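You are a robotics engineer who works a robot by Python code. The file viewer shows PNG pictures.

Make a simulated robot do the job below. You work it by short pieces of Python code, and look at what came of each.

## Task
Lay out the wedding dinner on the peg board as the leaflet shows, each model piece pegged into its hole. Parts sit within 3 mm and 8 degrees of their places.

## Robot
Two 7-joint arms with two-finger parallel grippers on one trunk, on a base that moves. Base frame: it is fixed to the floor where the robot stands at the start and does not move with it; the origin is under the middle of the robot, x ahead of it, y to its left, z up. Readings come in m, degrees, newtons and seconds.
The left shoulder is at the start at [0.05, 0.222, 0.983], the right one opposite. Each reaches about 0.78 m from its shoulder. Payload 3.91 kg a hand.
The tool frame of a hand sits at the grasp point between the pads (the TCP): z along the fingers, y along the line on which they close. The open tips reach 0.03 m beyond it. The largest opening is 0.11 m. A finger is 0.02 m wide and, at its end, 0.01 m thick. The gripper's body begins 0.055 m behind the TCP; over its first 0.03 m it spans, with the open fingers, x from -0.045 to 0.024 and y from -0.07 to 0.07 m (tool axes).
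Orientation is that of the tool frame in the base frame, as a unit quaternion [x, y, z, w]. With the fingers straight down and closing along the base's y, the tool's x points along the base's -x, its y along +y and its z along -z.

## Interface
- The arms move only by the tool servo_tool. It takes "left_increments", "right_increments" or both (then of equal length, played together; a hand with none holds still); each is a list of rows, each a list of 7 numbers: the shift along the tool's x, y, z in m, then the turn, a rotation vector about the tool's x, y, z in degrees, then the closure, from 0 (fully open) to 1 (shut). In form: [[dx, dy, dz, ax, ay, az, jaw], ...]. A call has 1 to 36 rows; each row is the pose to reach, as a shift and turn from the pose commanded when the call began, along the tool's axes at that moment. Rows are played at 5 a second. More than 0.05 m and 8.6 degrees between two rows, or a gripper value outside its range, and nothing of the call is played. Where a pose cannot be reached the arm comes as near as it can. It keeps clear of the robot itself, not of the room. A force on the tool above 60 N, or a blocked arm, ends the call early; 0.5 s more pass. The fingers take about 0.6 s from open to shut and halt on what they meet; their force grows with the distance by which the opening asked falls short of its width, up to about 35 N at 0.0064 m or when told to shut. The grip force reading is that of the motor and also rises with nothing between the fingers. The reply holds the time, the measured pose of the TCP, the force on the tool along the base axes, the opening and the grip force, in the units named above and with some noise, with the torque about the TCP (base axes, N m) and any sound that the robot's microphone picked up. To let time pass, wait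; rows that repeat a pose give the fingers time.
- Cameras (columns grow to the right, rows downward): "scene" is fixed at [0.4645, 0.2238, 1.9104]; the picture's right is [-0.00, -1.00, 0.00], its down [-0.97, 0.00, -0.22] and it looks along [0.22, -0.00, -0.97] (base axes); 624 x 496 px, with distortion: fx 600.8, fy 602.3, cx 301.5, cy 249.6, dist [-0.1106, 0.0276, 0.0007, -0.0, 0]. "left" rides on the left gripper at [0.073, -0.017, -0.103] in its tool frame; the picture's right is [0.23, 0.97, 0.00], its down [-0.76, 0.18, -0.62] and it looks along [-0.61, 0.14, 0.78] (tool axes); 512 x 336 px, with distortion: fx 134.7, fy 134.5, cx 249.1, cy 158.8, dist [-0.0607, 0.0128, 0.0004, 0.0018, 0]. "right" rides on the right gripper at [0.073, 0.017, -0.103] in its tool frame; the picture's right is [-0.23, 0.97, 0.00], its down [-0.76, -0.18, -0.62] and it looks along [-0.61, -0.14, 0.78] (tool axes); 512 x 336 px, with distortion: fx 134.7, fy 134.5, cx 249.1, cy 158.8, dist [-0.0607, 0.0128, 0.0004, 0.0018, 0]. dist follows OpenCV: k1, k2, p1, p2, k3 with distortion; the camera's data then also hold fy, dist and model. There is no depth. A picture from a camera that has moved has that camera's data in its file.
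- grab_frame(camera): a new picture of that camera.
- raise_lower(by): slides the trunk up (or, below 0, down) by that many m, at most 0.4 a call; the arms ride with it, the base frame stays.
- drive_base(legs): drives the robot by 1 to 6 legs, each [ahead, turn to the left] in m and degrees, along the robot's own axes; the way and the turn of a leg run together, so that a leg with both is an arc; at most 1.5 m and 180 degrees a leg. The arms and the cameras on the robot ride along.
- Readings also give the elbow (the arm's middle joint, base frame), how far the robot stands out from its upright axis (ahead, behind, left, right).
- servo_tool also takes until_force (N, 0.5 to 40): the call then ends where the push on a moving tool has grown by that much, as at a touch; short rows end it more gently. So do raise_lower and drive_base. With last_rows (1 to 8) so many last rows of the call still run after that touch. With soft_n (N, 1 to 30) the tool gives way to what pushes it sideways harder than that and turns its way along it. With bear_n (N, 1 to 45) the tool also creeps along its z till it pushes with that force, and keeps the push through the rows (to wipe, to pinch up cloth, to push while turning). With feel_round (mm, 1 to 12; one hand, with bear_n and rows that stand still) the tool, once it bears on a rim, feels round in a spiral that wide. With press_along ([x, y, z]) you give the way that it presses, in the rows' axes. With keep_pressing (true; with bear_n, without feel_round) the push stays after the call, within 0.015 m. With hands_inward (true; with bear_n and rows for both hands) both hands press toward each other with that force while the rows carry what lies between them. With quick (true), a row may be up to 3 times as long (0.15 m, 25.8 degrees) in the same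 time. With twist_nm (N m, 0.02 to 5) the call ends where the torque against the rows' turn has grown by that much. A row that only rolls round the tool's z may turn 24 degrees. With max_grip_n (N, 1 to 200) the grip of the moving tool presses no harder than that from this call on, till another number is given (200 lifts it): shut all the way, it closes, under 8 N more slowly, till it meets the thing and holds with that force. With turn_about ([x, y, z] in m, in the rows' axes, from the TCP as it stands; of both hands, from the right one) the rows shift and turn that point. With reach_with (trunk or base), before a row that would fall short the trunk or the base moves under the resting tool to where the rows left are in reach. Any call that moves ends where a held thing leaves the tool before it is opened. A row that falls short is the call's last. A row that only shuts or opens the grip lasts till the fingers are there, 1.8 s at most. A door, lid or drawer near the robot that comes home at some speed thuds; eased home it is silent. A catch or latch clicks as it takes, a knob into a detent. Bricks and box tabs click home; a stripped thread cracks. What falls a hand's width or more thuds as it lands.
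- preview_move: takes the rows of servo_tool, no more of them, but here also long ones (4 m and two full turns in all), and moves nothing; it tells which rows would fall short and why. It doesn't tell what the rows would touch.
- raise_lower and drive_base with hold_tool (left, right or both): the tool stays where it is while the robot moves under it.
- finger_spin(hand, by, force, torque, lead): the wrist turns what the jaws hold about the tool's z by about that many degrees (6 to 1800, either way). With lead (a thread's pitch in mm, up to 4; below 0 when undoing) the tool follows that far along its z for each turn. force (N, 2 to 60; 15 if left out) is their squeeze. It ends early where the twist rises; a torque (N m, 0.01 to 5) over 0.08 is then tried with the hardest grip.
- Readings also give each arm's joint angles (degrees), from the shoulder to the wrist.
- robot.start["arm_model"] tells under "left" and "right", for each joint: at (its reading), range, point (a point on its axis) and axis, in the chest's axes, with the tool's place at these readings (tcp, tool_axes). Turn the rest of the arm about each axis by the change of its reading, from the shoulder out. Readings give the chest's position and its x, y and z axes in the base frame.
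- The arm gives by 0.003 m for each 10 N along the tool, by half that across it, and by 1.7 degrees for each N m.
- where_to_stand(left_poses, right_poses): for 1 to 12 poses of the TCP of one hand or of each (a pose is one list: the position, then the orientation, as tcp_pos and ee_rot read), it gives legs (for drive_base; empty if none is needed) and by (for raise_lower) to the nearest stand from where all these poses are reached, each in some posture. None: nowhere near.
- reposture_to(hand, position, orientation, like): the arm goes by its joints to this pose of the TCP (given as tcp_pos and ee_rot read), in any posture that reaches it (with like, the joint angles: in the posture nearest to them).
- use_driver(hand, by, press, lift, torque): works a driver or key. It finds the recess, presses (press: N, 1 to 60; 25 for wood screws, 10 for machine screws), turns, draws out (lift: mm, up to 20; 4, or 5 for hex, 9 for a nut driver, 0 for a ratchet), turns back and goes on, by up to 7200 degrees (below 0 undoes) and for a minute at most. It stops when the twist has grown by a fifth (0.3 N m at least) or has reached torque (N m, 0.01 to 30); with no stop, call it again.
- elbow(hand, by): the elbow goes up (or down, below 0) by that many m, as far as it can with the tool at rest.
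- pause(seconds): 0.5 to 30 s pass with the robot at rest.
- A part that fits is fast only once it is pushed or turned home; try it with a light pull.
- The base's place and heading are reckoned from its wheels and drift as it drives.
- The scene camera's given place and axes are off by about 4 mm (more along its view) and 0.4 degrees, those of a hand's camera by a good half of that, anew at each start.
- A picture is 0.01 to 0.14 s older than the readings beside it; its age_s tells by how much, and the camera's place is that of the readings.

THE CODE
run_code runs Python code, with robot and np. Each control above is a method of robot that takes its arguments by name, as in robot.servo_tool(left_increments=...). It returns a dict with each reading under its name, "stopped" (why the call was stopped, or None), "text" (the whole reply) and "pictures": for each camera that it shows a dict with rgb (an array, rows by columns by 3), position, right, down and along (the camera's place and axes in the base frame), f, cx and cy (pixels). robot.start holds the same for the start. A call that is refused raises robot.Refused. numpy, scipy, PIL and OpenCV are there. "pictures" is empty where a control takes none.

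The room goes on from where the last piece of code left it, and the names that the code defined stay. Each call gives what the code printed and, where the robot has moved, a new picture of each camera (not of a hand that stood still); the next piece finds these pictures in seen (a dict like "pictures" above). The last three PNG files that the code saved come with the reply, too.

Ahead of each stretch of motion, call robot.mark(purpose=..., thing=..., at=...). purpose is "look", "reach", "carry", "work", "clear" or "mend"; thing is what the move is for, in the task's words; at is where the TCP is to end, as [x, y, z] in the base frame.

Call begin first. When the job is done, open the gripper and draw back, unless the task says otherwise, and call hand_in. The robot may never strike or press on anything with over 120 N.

Request:
begin()

```text
The code runs in /workdir/runs/start0.
t: 0.0
left_tcp_pos: [0.3113, 0.2557, 1.1647]
left_ee_rot: [-0.001, 1.0, -0.001, 0.001]
left_force: [0.0, -0.3, 0.6]
left_torque: [0.04, 0.01, 0.01]
left_opening: 0.11
left_grasp_force: 0.1
left_joint angles: [-9.3, 140.8, 49.5, 85.8, -35.7, 115.2, -143.2]
left_elbow: [0.1013, 0.4001, 1.2127]
right_tcp_pos: [0.4023, -0.0317, 1.0837]
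right_ee_rot: [0.0, 1.0, 0.0, 0.0]
right_force: [0.7, 0.3, -0.1]
right_torque: [-0.01, -0.01, 0.01]
right_opening: 0.1101
right_grasp_force: 0.1
right_joint angles: [122.1, 12.3, -78.2, 72.7, -62.9, 115.2, -110.0]
right_elbow: [0.2997, -0.2667, 1.144]
trunk travel left (down, up): [-0.225, 0.257]
robot x, y, heading: [0.003, 0.0002, -0.3]
stands out: [0.447, 0.293, 0.473, 0.334]
chest position: [0.0002, 0.0001, 0.9819]
chest axes: [[1.0, 0.0, 0.0], [0.0, 1.0, 0.0], [0.0, 0.0, 1.0]]
at 0 s; pictures: scene, right, left
```

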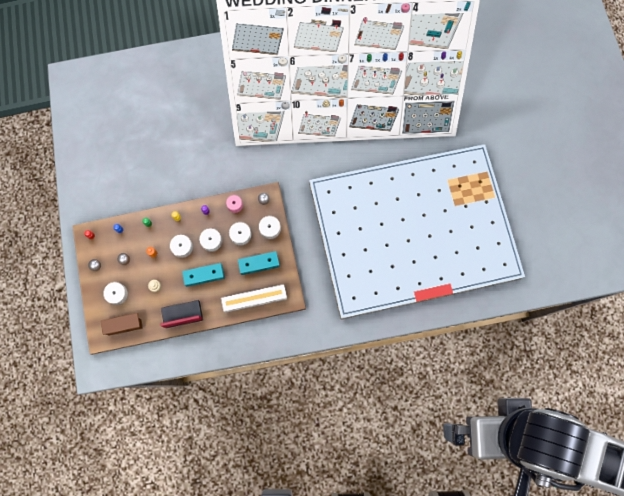

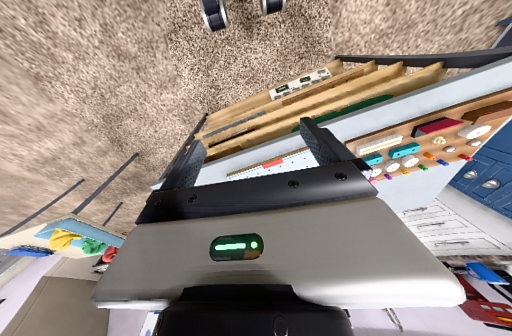

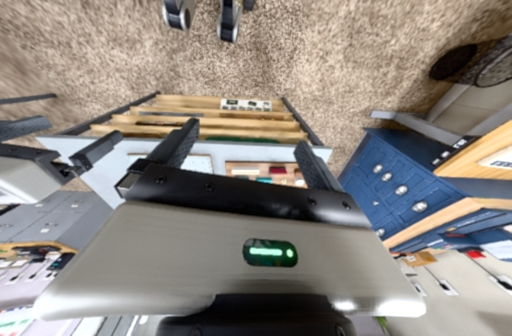

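```python
from PIL import Image
import cv2, json
print(robot.start.keys())
P=robot.start['pictures']
for k,v in P.items():
    print(k,{a:(b if a!='rgb' else b.shape) for a,b in v.items()})
sc=P['scene']['rgb']
def crop(img,x0,y0,x1,y1,s,name):
    im=Image.fromarray(np.asarray(img).astype(np.uint8)).crop((x0,y0,x1,y1)).resize((int((x1-x0)*s),int((y1-y0)*s)),Image.BICUBIC); im.save(name)
crop(sc,210,0,490,150,5,'a.png')
crop(sc,60,170,320,365,5,'b.png')
crop(sc,295,135,535,325,5,'c.png')
print(robot.start['arm_model'])
```

```text
dict_keys(['stopped', 'text', 't', 'left_tcp_pos', 'left_ee_rot', 'left_force', 'left_torque', 'left_opening', 'left_grasp_force', 'left_joint angles', 'left_elbow', 'right_tcp_pos', 'right_ee_rot', 'right_force', 'right_torque', 'right_opening', 'right_grasp_force', 'right_joint angles', 'right_elbow', 'trunk travel left (down, up)', 'robot x, y, heading', 'stands out', 'chest position', 'chest axes', 'pictures', 'arm_model'])
scene {'position': array([0.4645, 0.2238, 1.9104]), 'right': array([-8.e-04, -1.e+00,  0.e+00]), 'down': array([-9.744e-01,  8.000e-04, -2.249e-01]), 'along': array([ 2.249e-01, -2.000e-04, -9.744e-01]), 'f': 600.8, 'cx': 301.5, 'cy': 249.6, 'fy': 602.3, 'dist': array([-0.1106,  0.0276,  0.0007, -0.    ,  0.    ]), 'model': 'radial', 'age_s': 0.041, 'rgb': (496, 624, 3)}
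right {'position': array([ 0.3292, -0.0136,  1.1867]), 'right': array([ 0.2269,  0.9739, -0.0019]), 'down': array([ 0.7622, -0.1764,  0.6229]), 'along': array([ 0.6062, -0.1428, -0.7824]), 'f': 134.7, 'cx': 249.1, 'cy': 158.8, 'fy': 134.5, 'dist': array([-0.0607,  0.0128,  0.0004,  0.0018,  0.    ]), 'model': 'radial', 'age_s': 0.035, 'rgb': (336, 512, 3)}
left {'position': array([0.2393, 0.239 , 1.2679]), 'right': array([-0.2293,  0.9734,  0.0012]), 'down': array([0.7609, 0.1786, 0.6238]), 'along': array([ 0.607 ,  0.1439, -0.7815]), 'f': 134.7, 'cx': 249.1, 'cy': 158.8, 'fy': 134.5, 'dist': array([-0.0607,  0.0128,  0.0004,  0.0018,  0.    ]), 'model': 'radial', 'age_s': 0.02, 'rgb': (336, 512, 3)}
{'left': {'at': [-9.3, 140.76, 49.55, 85.8, -35.66, 115.16, -143.18], 'range': [[-66.0, 170.0], [-23.0, 147.0], [-147.0, 147.0], [2.0, 144.0], [-164.0, 164.0], [-115.0, 115.0], [-172.0, 172.0]], 'point': [[0.05, 0.1578, 0.0], [0.05, 0.2222, 0.0], [0.0612, 0.2787, 0.0682], [0.1016, 0.3987, 0.2349], [0.1699, 0.3623, 0.2887], [0.3119, 0.2563, 0.372], [0.3119, 0.2562, 0.317]], 'axis': [[0.0, -1.0, 0.0], [0.9869, 0.0, -0.1616], [-0.1251, -0.6326, -0.7643], [0.6847, 0.5025, -0.528], [-0.7253, 0.5415, -0.4252], [0.5984, 0.8012, -0.0004], [0.0002, 0.0003, 1.0]], 'slides': [False, False, False, False, False, False, False], 'tcp': [0.3119, 0.2562, 0.182], 'tool_axes': [[-1.0, -0.0012, 0.0002], [-0.0012, 1.0, -0.0003], [-0.0002, -0.0003, -1.0]]}, 'right': {'at': [122.1, 12.26, -78.18, 72.74, -62.94, 115.16, -110.01], 'range': [[-66.0, 170.0], [-23.0, 147.0], [-147.0, 147.0], [2.0, 144.0], [-164.0, 164.0], [-115.0, 115.0], [-172.0, 172.0]], 'point': [[0.05, -0.1578, 0.0], [0.05, -0.2222, 0.0], [0.1239, -0.2412, 0.0464], [0.2977, -0.2663, 0.1602], [0.3417, -0.1977, 0.2076], [0.4023, -0.0311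, 0.2909], [0.4023, -0.0311, 0.2359]], 'axis': [[0.0, -1.0, 0.0], [0.5314, 0.0, -0.8471], [0.8278, -0.2124, 0.5193], [-0.557, -0.2002, 0.806], [0.3098, 0.8504, 0.4252], [-0.9396, 0.3422, 0.0], [0.0, 0.0001, -1.0]], 'slides': [False, False, False, False, False, False, False], 'tcp': [0.4023, -0.0311, 0.1009], 'tool_axes': [[-1.0, 0.0, 0.0], [0.0, 1.0, 0.0001], [0.0, 0.0001, -1.0]]}}
at 0 s; pictures: a.png, b.png, c.png
```

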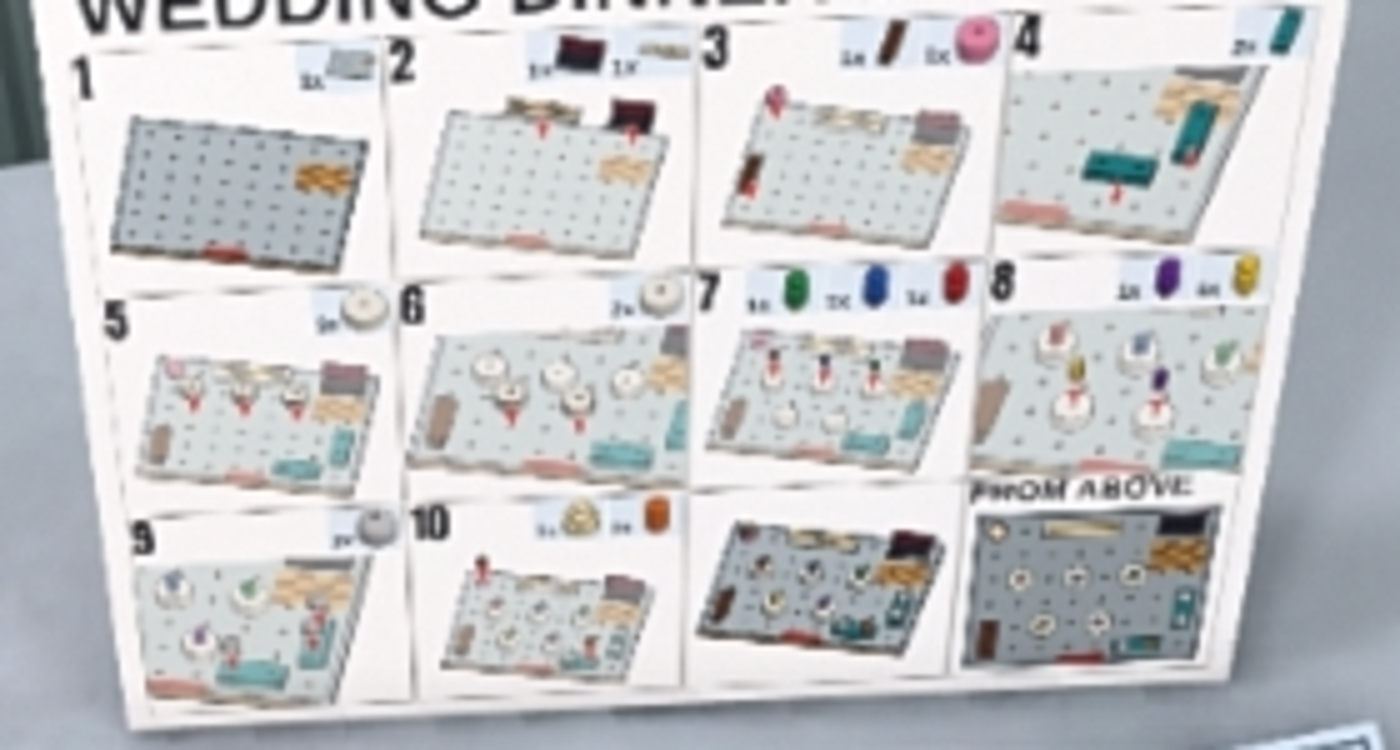

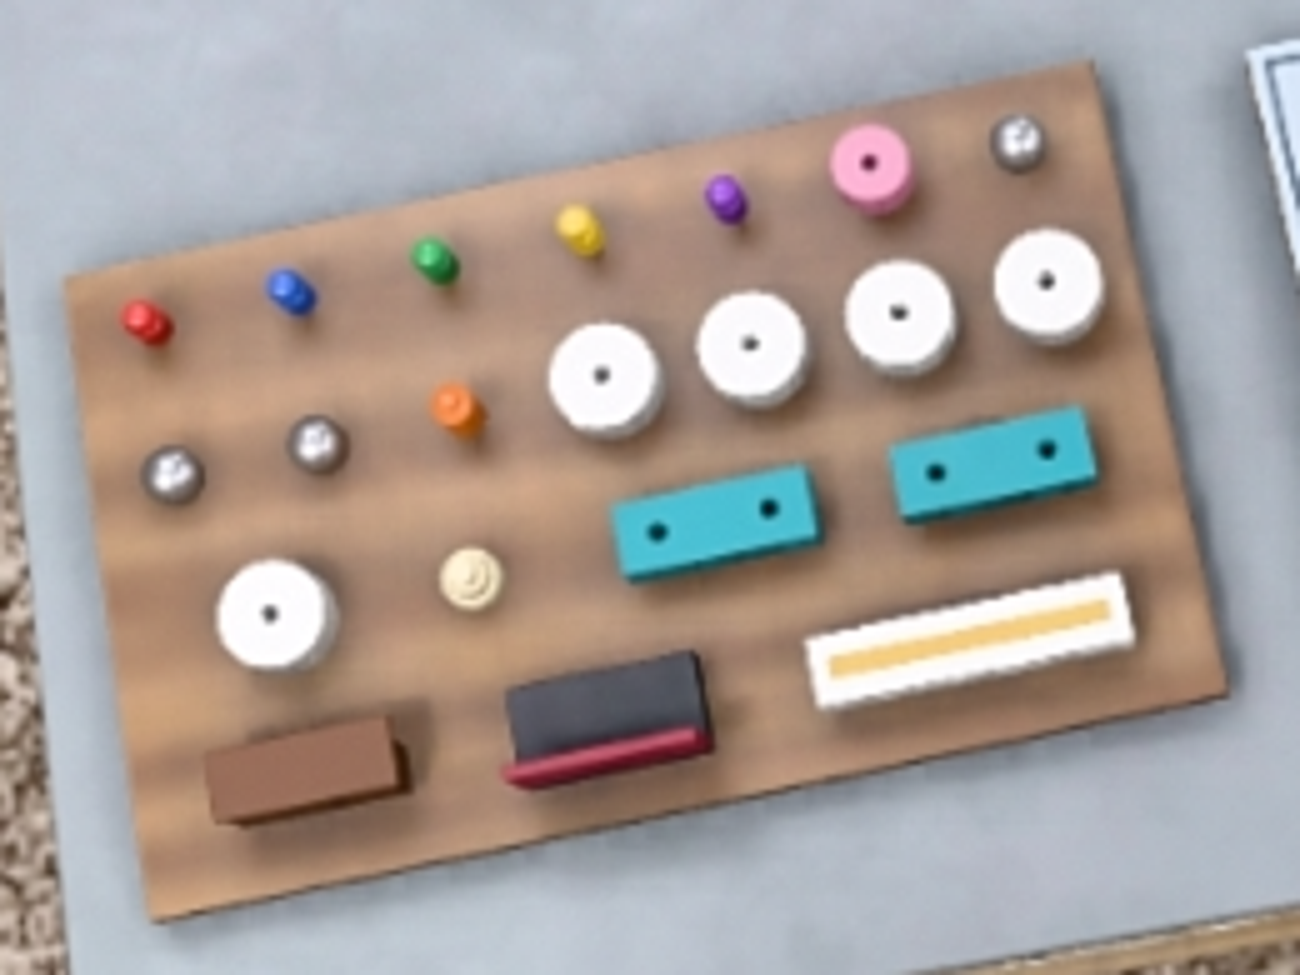

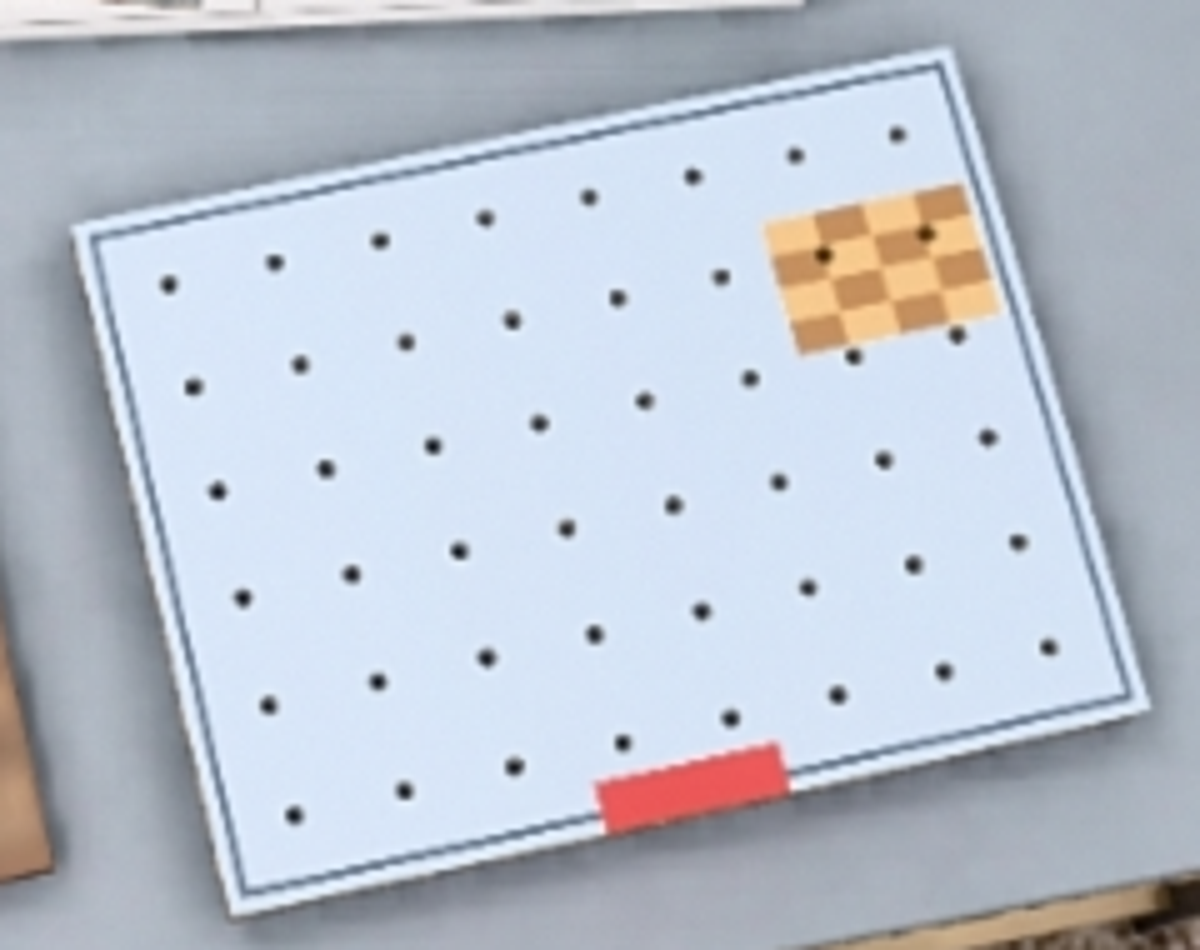

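```python
import time
r=robot.grab_frame(camera='scene'); print(r.keys()); print(r['text'])
def grab(cam,n=1):
    ims=[]
    for i in range(n):
        r=robot.grab_frame(camera=cam); p=r['pictures'][cam]; ims.append(p['rgb'].astype(np.float32))
    p=dict(p); p['rgb']=np.mean(ims,0); p['std']=np.std(ims,0).mean()
    return p
t=time.time()
S0=grab('scene',16); print(time.time()-t,S0['std'])
def crop(img,x0,y0,x1,y1,s,name=None,interp=cv2.INTER_CUBIC):
    a=np.asarray(img,dtype=np.float32)[y0:y1,x0:x1]
    a=cv2.resize(a,None,fx=s,fy=s,interpolation=interp)
    a=np.clip(a,0,255).astype(np.uint8)
    if name: Image.fromarray(a).save(name)
    return a
crop(S0['rgb'],398,92,462,140,20,'a.png',cv2.INTER_LANCZOS4)
crop(S0['rgb'],220,0,352,100,10,'b.png',cv2.INTER_LANCZOS4)
crop(S0['rgb'],345,0,480,100,10,'c.png',cv2.INTER_LANCZOS4)
```

```text
dict_keys(['stopped', 'text', 'taken', 'pictures'])
taken
9.96942663192749 0.73507327
at 0 s; pictures: a.png, b.png, c.png
```

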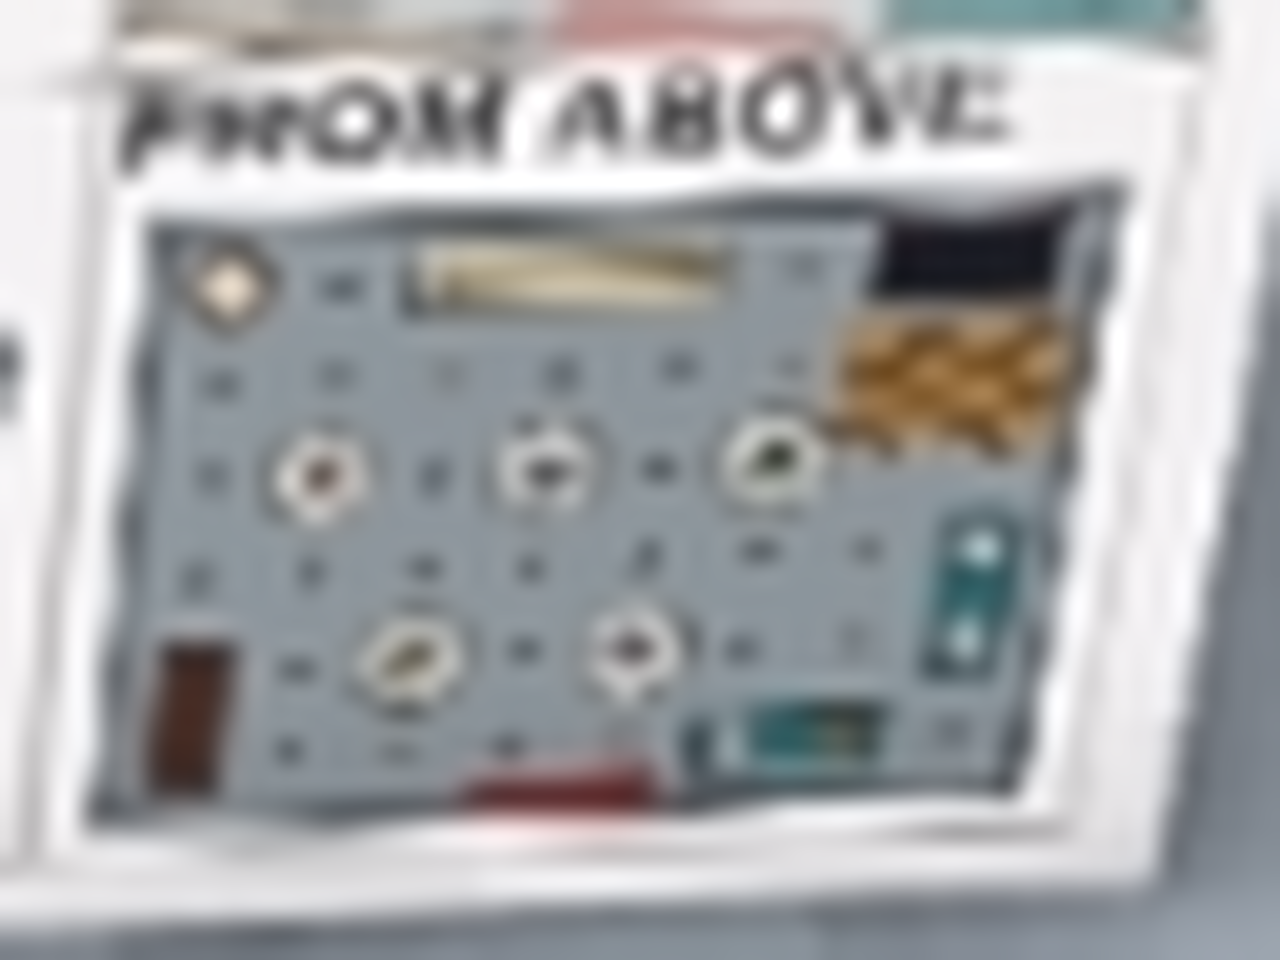

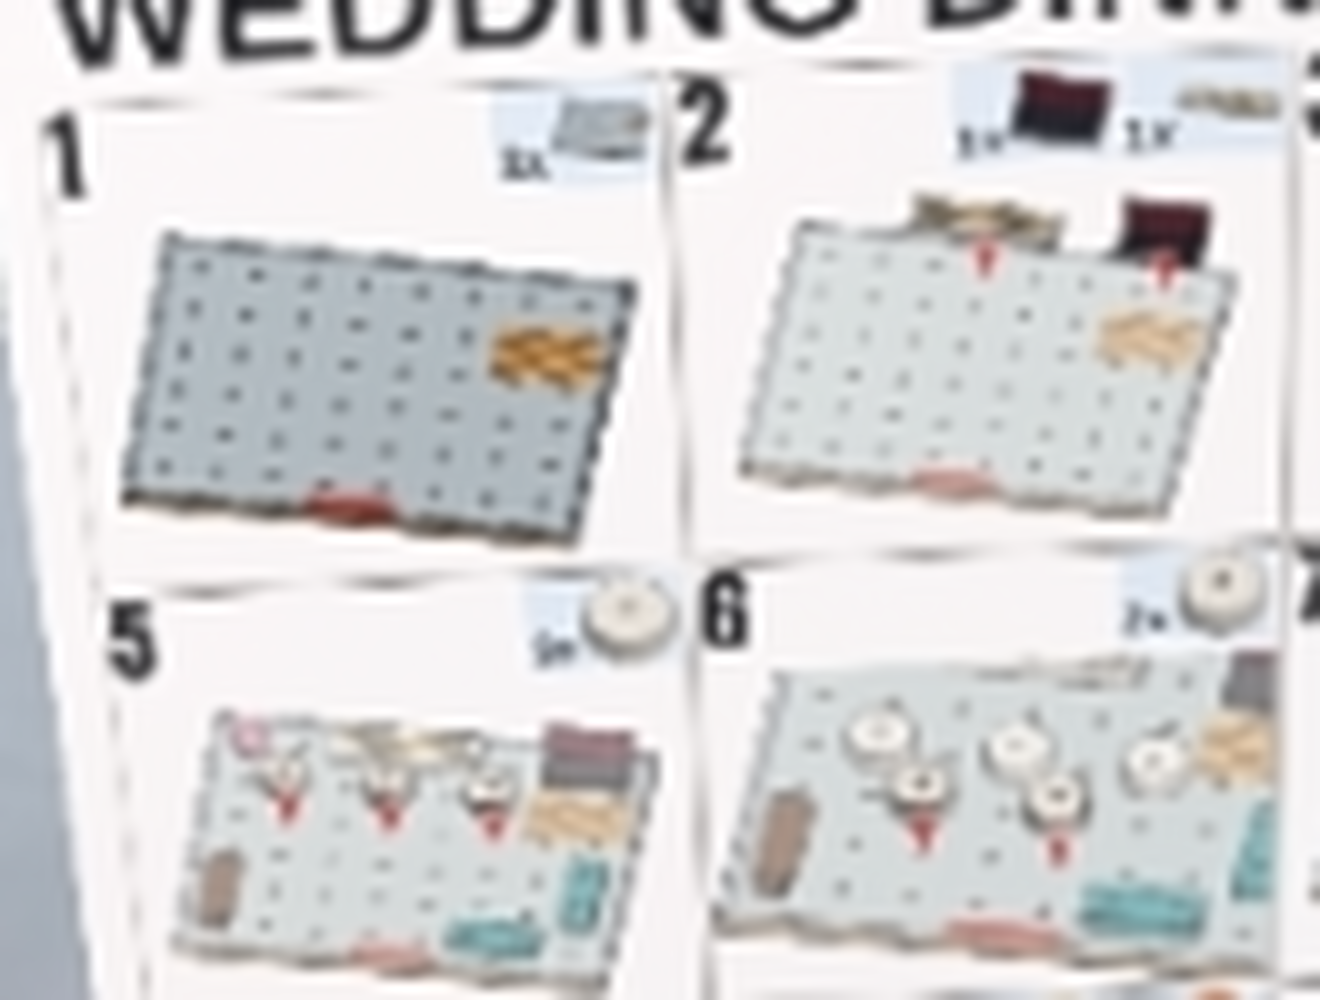

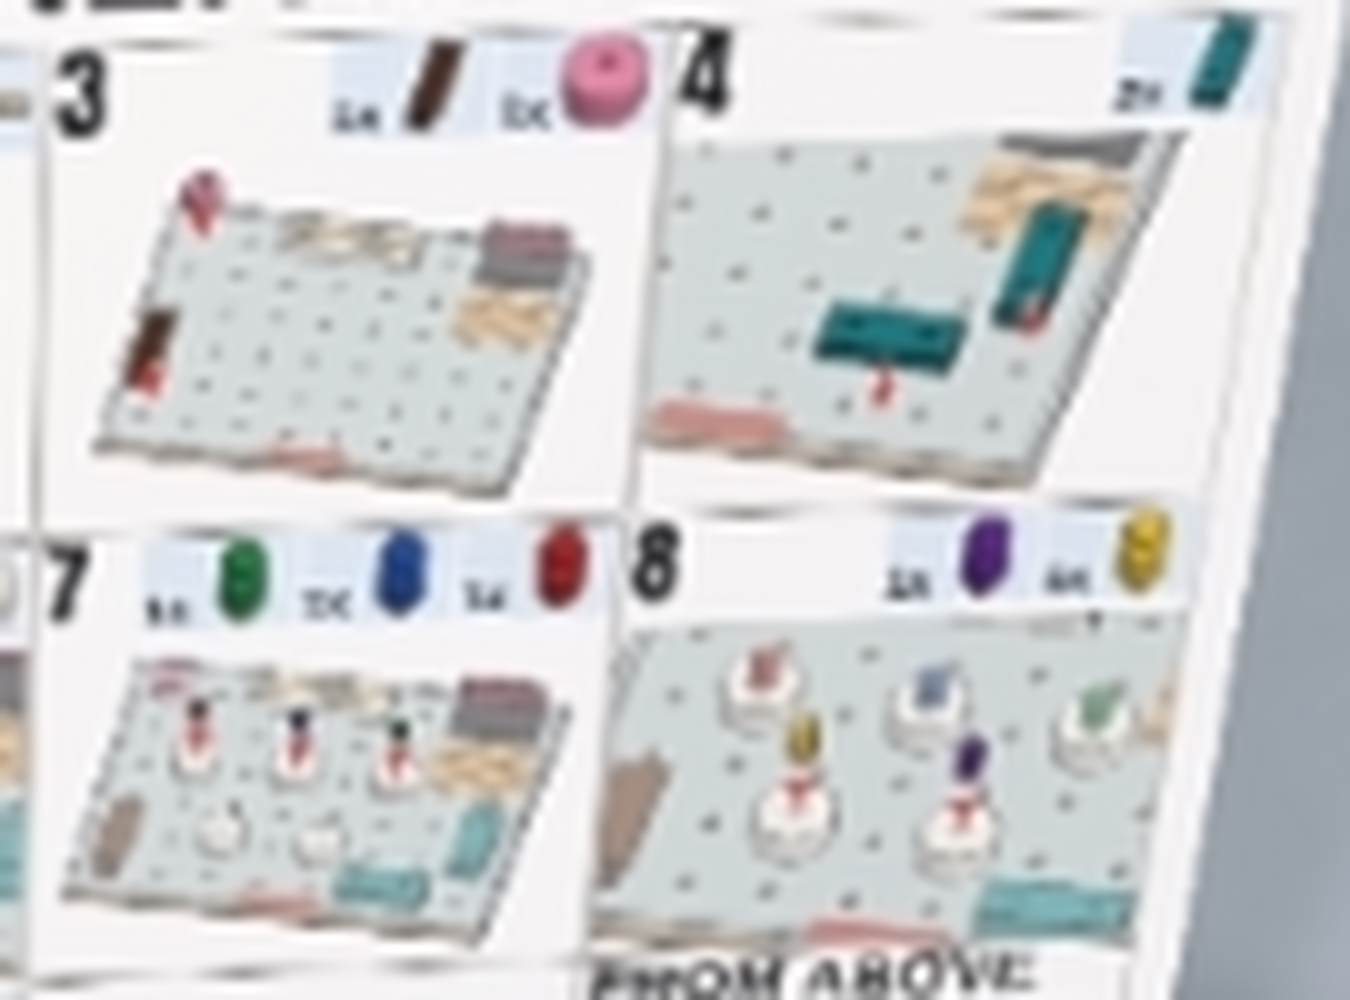

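```python
crop(S0['rgb'],228,98,410,148,8,'a.png',cv2.INTER_LANCZOS4)
def ray(p,uv):
    uv=np.atleast_2d(np.asarray(uv,float))
    K=np.array([[p['f'],0,p['cx']],[0,p['fy'],p['cy']],[0,0,1]])
    n=cv2.undistortPointsIter(uv.reshape(-1,1,2),K,np.asarray(p['dist'],float),None,None,(3,100,1e-10)).reshape(-1,2)
    d=n[:,:1]*p['right']+n[:,1:]*p['down']+p['along']
    return d/np.linalg.norm(d,axis=1,keepdims=True)
def onz(p,uv,z):
    d=ray(p,uv); t=(z-p['position'][2])/d[:,2]
    return p['position']+d*t[:,None]
def proj(p,X):
    X=np.atleast_2d(np.asarray(X,float))-p['position']
    x=X@p['right']/(X@p['along']); y=X@p['down']/(X@p['along'])
    k1,k2,p1,p2,k3=p['dist']; r2=x*x+y*y; rad=1+k1*r2+k2*r2**2+k3*r2**3
    xd=x*rad+2*p1*x*y+p2*(r2+2*x*x); yd=y*rad+p1*(r2+2*y*y)+2*p2*x*y
    return np.c_[xd*p['f']+p['cx'],yd*p['fy']+p['cy']]
# board holes
g=S0['rgb'].mean(2)
corn=np.array([[169,285],[897,134],[1049,647],[294,815]])/5+[295,135]-0.4
H=cv2.getPerspectiveTransform(np.float32([[0,0],[7,0],[7,5],[0,5]]),np.float32(corn))
def darkc(g,uv,r=4):
    for it in range(3):
        x0,y0=int(round(uv[0])),int(round(uv[1]))
        w=g[y0-r:y0+r+1,x0-r:x0+r+1]; yy,xx=np.mgrid[y0-r:y0+r+1,x0-r:x0+r+1]
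        bg=np.median(w); m=np.clip(bg-w-0.15*(bg-w.min()),0,None)
        uv=np.array([(m*xx).sum()/m.sum(),(m*yy).sum()/m.sum()])
    return uv
HS={}
for j in range(6):
    for i in range(8):
        uv=cv2.perspectiveTransform(np.float32([[[i,j]]]),H)[0,0]
        HS[i,j]=darkc(g,uv)
for z in [0.75,0.8,0.85,0.9,0.95]:
    X=onz(S0,[HS[k] for k in HS],z)
    A=np.array([[k[0],k[1],1] for k in HS]); c,res,_,_=np.linalg.lstsq(A,X[:,:2],rcond=None)
    print(z,c.round(5).tolist(),np.linalg.norm(c[:2],axis=1),np.degrees(np.arctan2(c[:2,1],c[:2,0])),np.sqrt(res/48))
```

```text
0.75 [[0.00951, -0.04331], [-0.04338, -0.00935], [0.85309, 0.16908]] [0.04434436 0.04437342] [ -77.60986392 -167.83880318] [0.00056292 0.00049446]
0.8 [[0.0091, -0.04145], [-0.04151, -0.00895], [0.83634, 0.17144]] [0.04243362 0.04246143] [ -77.60986392 -167.83880318] [0.00053867 0.00047316]
0.85 [[0.00869, -0.03958], [-0.03964, -0.00854], [0.8196, 0.1738]] [0.04052289 0.04054945] [ -77.60986392 -167.83880318] [0.00051441 0.00045185]
0.9 [[0.00828, -0.03771], [-0.03777, -0.00814], [0.80286, 0.17616]] [0.03861215 0.03863746] [ -77.60986392 -167.83880318] [0.00049016 0.00043054]
0.95 [[0.00787, -0.03585], [-0.0359, -0.00774], [0.78611, 0.17852]] [0.03670142 0.03672547] [ -77.60986392 -167.83880318] [0.0004659  0.00040924]
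at 0 s; pictures: a.png
```

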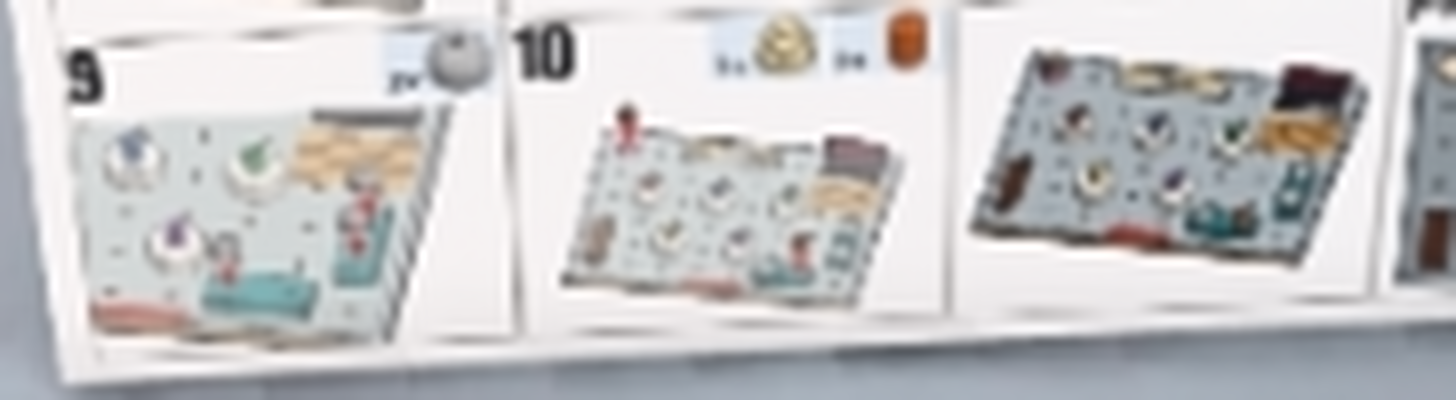

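```python
R0=grab('right',6); L0=grab('left',6)
crop(R0['rgb'],350,85,512,195,9,'a.png')
crop(R0['rgb'],190,120,350,200,8,'b.png')
crop(L0['rgb'],110,130,340,200,6,'c.png')
for z in [0.864]:
    print('table corners',onz(S0,[[78,392],[49,64],[624,300]],z-0.014))
    print('tray',onz(S0,np.array([[65,277],[1091,60],[1228,692],[155,922]])/5+[60,170]-0.4,z))
    print('board',onz(S0,np.array([[72,228],[949,45],[1150,705],[232,915]])/5+[295,135]-0.4,z))
    print('leaflet foot',onz(S0,[[236,145],[456,135]],z-0.014))
```

```text
table corners [[ 0.45423682  0.61546994  0.85      ]
 [ 1.09285667  0.73216227  0.85      ]
 [ 0.61436198 -0.36802006  0.85      ]]
tray [[0.75267486 0.64346348 0.864     ]
 [0.83405548 0.26705332 0.864     ]
 [0.60140069 0.21719697 0.864     ]
 [0.51975922 0.59209078 0.864     ]]
board [[ 0.83670361  0.20968205  0.864     ]
 [ 0.91099709 -0.12235441  0.864     ]
 [ 0.65797541 -0.17730359  0.864     ]
 [ 0.58449857  0.15475849  0.864     ]]
leaflet foot [[ 0.91248754  0.34764661  0.85      ]
 [ 0.934095   -0.07289736  0.85      ]]
at 0 s; pictures: a.png, b.png, c.png
```

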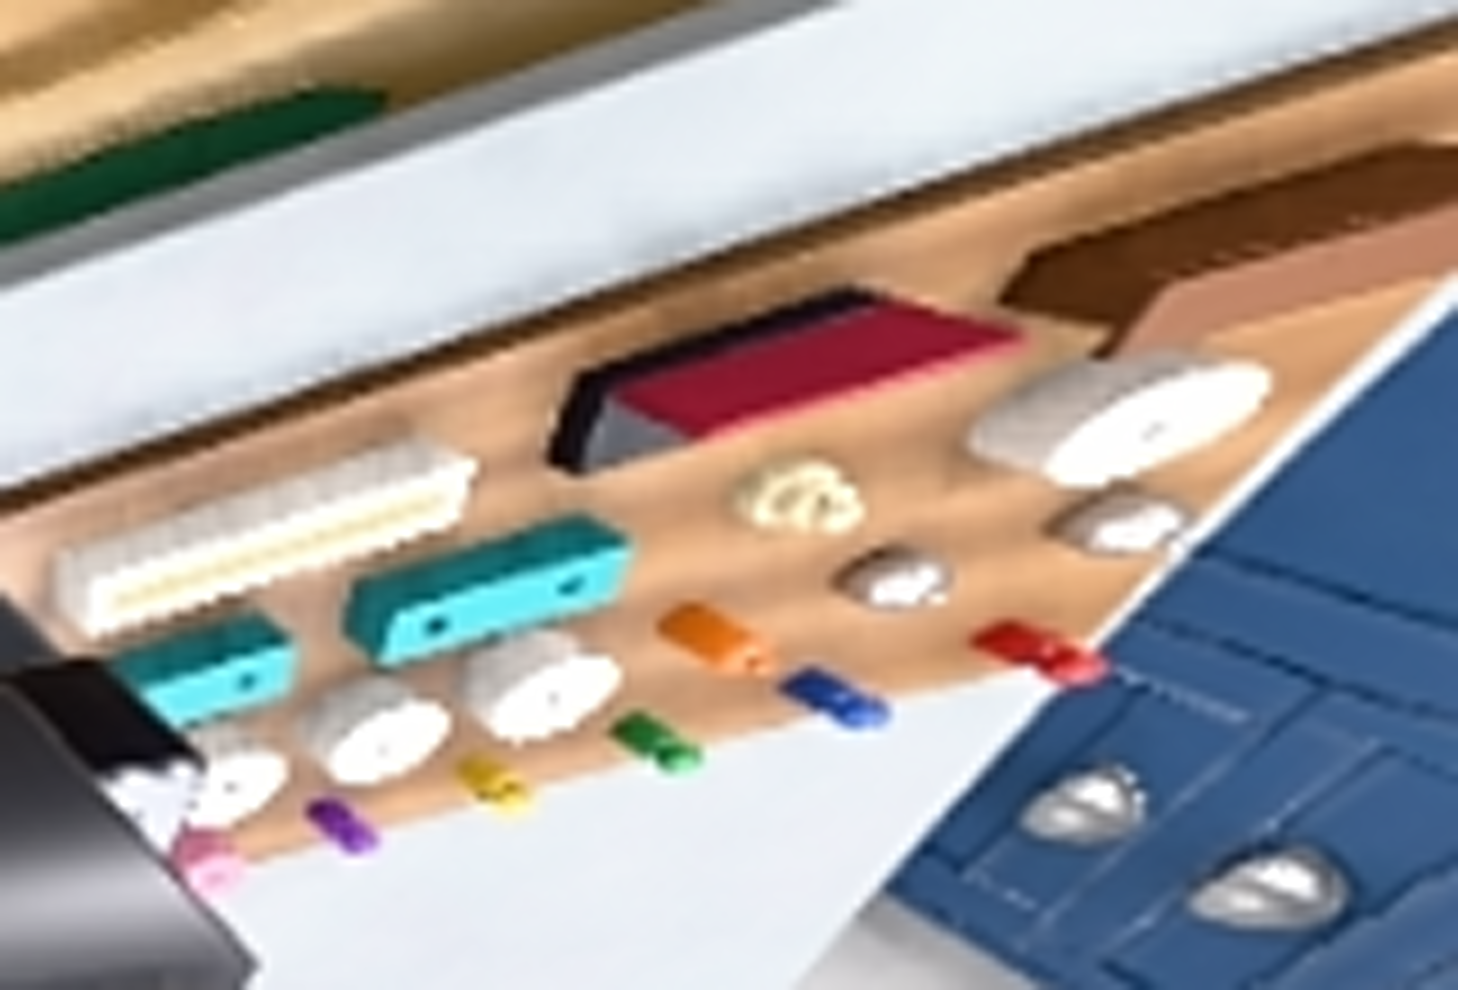

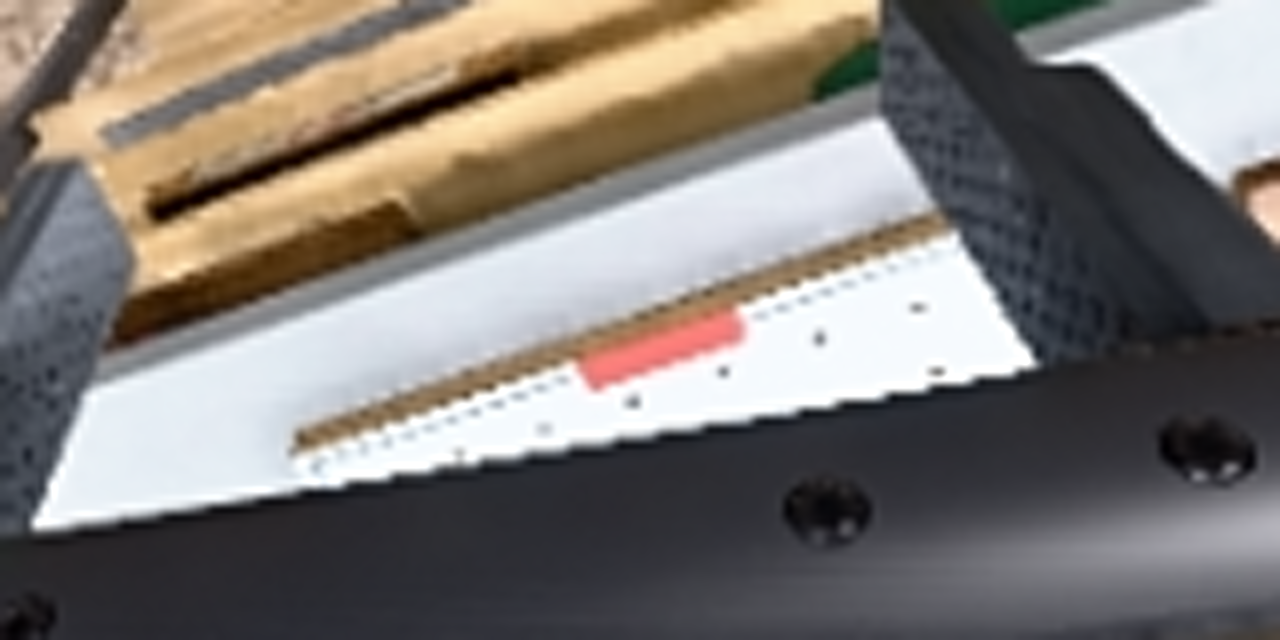

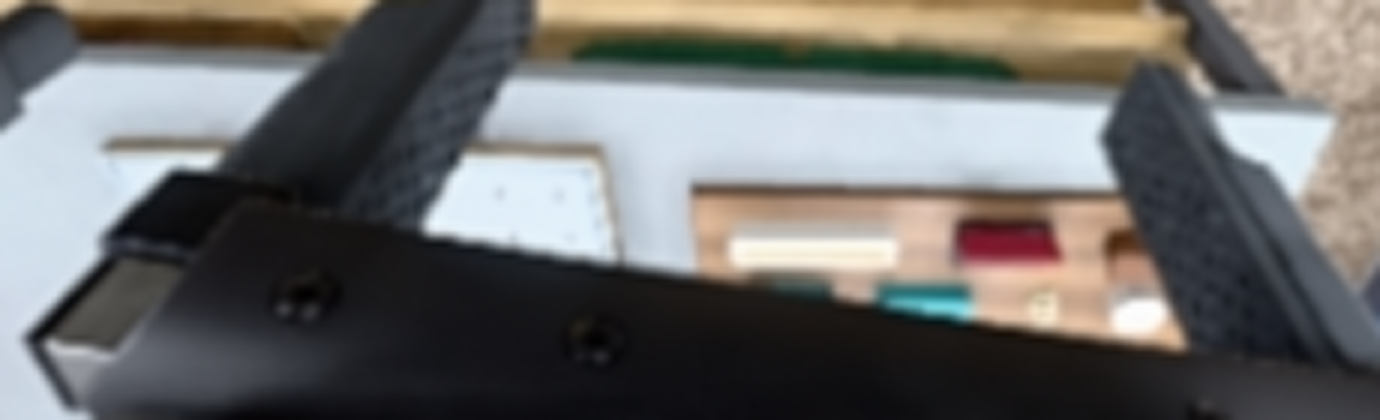

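```python
def tri(obs):
    A=np.zeros((3,3)); b=np.zeros(3); L=[]
    for p,uv in obs:
        d=ray(p,uv)[0]; M=np.eye(3)-np.outer(d,d); A+=M; b+=M@p['position']; L.append((M,p['position']))
    X=np.linalg.solve(A,b); return X,[np.linalg.norm(M@(X-o)) for M,o in L]
def px(x0,y0,s,u,v): return np.array([x0+(u+0.5)/s-0.5,y0+(v+0.5)/s-0.5])
rb=lambda u,v:px(190,120,8,u,v); ra=lambda u,v:px(350,85,9,u,v); sb=lambda u,v:px(60,170,5,u,v); lc=lambda u,v:px(110,130,6,u,v)
for k,uv in [((1,5),(918,307)),((2,5),(819,339)),((3,5),(723,372)),((4,5),(632,402)),((5,5),(545,429)),((6,5),(460,455))]:
    print(k,tri([(S0,HS[k]),(R0,rb(*uv))]))
print('05 L',tri([(S0,HS[0,5]),(L0,lc(559,194))]))
for n,s,r_ in [('teal1 L',(657,531),(571,586)),('teal1 R',(769,509),(437,625)),('teal2 L',(935,472),(247,681)),('t0',(270,614),(1155,430)),('t1',(601,375),(553,699)),('t2',(750,343),(383,749)),('t3',(898,313),(233,786)),('orange',(452,403),(757,659)),('cake',(468,575),(826,503)),('stage top L',(503,771),(1026,333)),('stage top R',(702,730),(690,438)),('bar',(398,787),(1160,285)),('head',(820,708),(476,462)),('red',(140,318),(1085,667)),('silver',(318,440),(932,595))]:
    X,e=tri([(S0,sb(*s)),(R0,ra(*r_))]); print(n,X.round(4),np.round(e,4))
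from scipy.spatial.transform import Rotation as Rot
def Rdown(yaw):  # yaw deg about base z from nominal down pose
    return Rot.from_euler('z',yaw,degrees=True)*Rot.from_quat([0,1,0,0])
def pose(p,yaw): return list(map(float,p))+Rdown(yaw).as_quat().tolist()
pts=[[0.735,0.61,0.90],[0.56,0.55,0.9],[0.87,-0.10,0.9],[0.68,-0.14,0.9],[0.81,0.175,0.9],[0.81,0.29,0.9]]
for yaw in [12,102,-78]:
    print(yaw,robot.where_to_stand(left_poses=[pose(p,yaw) for p in pts])['text'])
    print(yaw,robot.where_to_stand(right_poses=[pose(p,yaw) for p in pts])['text'])
```

```text
(1, 5) (array([0.62813871, 0.09479891, 0.85087415]), [np.float64(0.0036280251972782757), np.float64(0.0036280251972782627)])
(2, 5) (array([0.63713653, 0.05524735, 0.84964177]), [np.float64(0.003816814399771809), np.float64(0.0038168143997718324)])
(3, 5) (array([0.64623873, 0.01546064, 0.8492229 ]), [np.float64(0.0033483222945306073), np.float64(0.003348322294530588)])
(4, 5) (array([ 0.65545948, -0.02434966,  0.84821057]), [np.float64(0.003362952942041577), np.float64(0.003362952942041585)])
(5, 5) (array([ 0.6645845 , -0.06437606,  0.84640174]), [np.float64(0.00349455015020993), np.float64(0.0034945501502098657)])
(6, 5) (array([ 0.6739562 , -0.10518206,  0.84418339]), [np.float64(0.0031356373318074462), np.float64(0.0031356373318075044)])
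05 L (array([0.62194002, 0.13350119, 0.85065823]), [np.float64(0.002248142982141272), np.float64(0.002248142982141406)])
teal1 L [0.6563 0.4206 0.8666] [0.0021 0.0021]
teal1 R [0.6641 0.3811 0.867 ] [0.0023 0.0023]
teal2 L [0.6773 0.3229 0.8663] [0.0028 0.0028]
t0 [0.6271 0.5571 0.8675] [0.0009 0.0009]
t1 [0.7136 0.4433 0.8654] [0.0018 0.0018]
t2 [0.7256 0.3896 0.8659] [0.0014 0.0014]
t3 [0.7356 0.3379 0.8651] [0.0031 0.0031]
orange [0.7013 0.4953 0.8724] [0.0023 0.0023]
cake [0.6404 0.4883 0.8641] [0.0026 0.0026]
stage top L [0.5684 0.4672 0.8862] [0.0029 0.0029]
stage top R [0.5833 0.3985 0.8874] [0.0022 0.0022]
bar [0.5658 0.505  0.8763] [0.0005 0.0005]
head [0.5931 0.3606 0.8697] [0.0023 0.0023]
red [0.7345 0.613  0.8685] [0.0016 0.0016]
silver [0.6893 0.545  0.8659] [0.0023 0.0023]
12 legs: [[0.0, 33.7], [0.2704, 0.0], [0.0, -93.7]]
by: 0.1
12 legs: [[0.0, 45.0], [0.3182, 0.0], [0.0, 15.0]]
by: 0.1
102 legs: [[0.0, 33.7], [0.2704, 0.0], [0.0, -93.7]]
by: 0.1
102 legs: [[0.0, 45.0], [0.3182, 0.0], [0.0, 15.0]]
by: 0.1
-78 legs: [[0.0, 33.7], [0.2704, 0.0], [0.0, -93.7]]
by: 0.1
-78 legs: [[0.0, 45.0], [0.3182, 0.0], [0.0, 15.0]]
by: 0.1
at 0 s; pictures: scene
```

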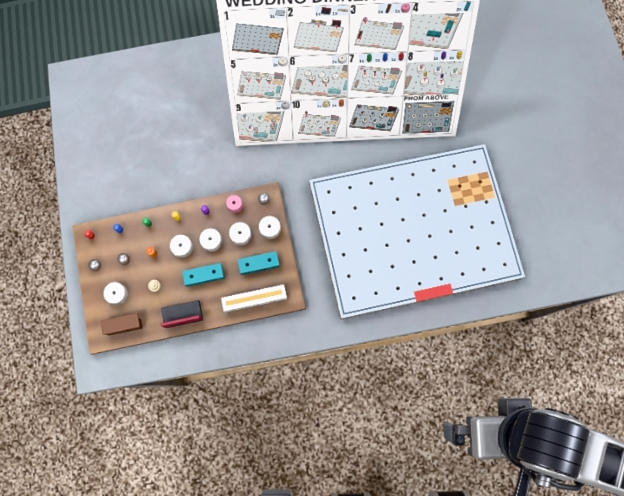

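```python
crop(R0['rgb'],0,0,512,200,3,'a.png')
crop(L0['rgb'],0,0,512,336,3,'b.png')
# floor rectified from both hand cams + scene
def rect(p,z,x0,x1,y0,y1,res):
    xs=np.arange(x1,x0,-res); ys=np.arange(y1,y0,-res)
    XX,YY=np.meshgrid(xs,ys,indexing='ij'); Pn=np.c_[XX.ravel(),YY.ravel(),np.full(XX.size,z)]
    uv=proj(p,Pn); dep=(Pn-p['position'])@p['along']; uv[dep<0.02]=-10
    uv=uv.reshape(XX.shape+(2,)).astype(np.float32)
    return np.clip(cv2.remap(np.asarray(p['rgb'],np.float32),uv[...,0],uv[...,1],cv2.INTER_CUBIC),0,255).astype(np.uint8)
ims=[]
for p in (R0,L0):
    a=rect(p,0.0,-0.2,1.0,-0.6,1.2,0.0025).copy()
    for x in np.arange(0,1,0.1): cv2.line(a,(0,int((1-x)/0.0025)),(a.shape[1],int((1-x)/0.0025)),(255,0,0) if abs(x)<1e-6 or abs(x-.5)<1e-6 else (255,255,0),1)
    for y in np.arange(-0.5,1.2,0.5): cv2.line(a,(int((1.2-y)/0.0025),0),(int((1.2-y)/0.0025),a.shape[0]),(255,0,0),1)
    ims.append(a)
Image.fromarray(np.vstack(ims)).save('c.png')
```

```text
at 0 s; pictures: a.png, b.png, c.png
```

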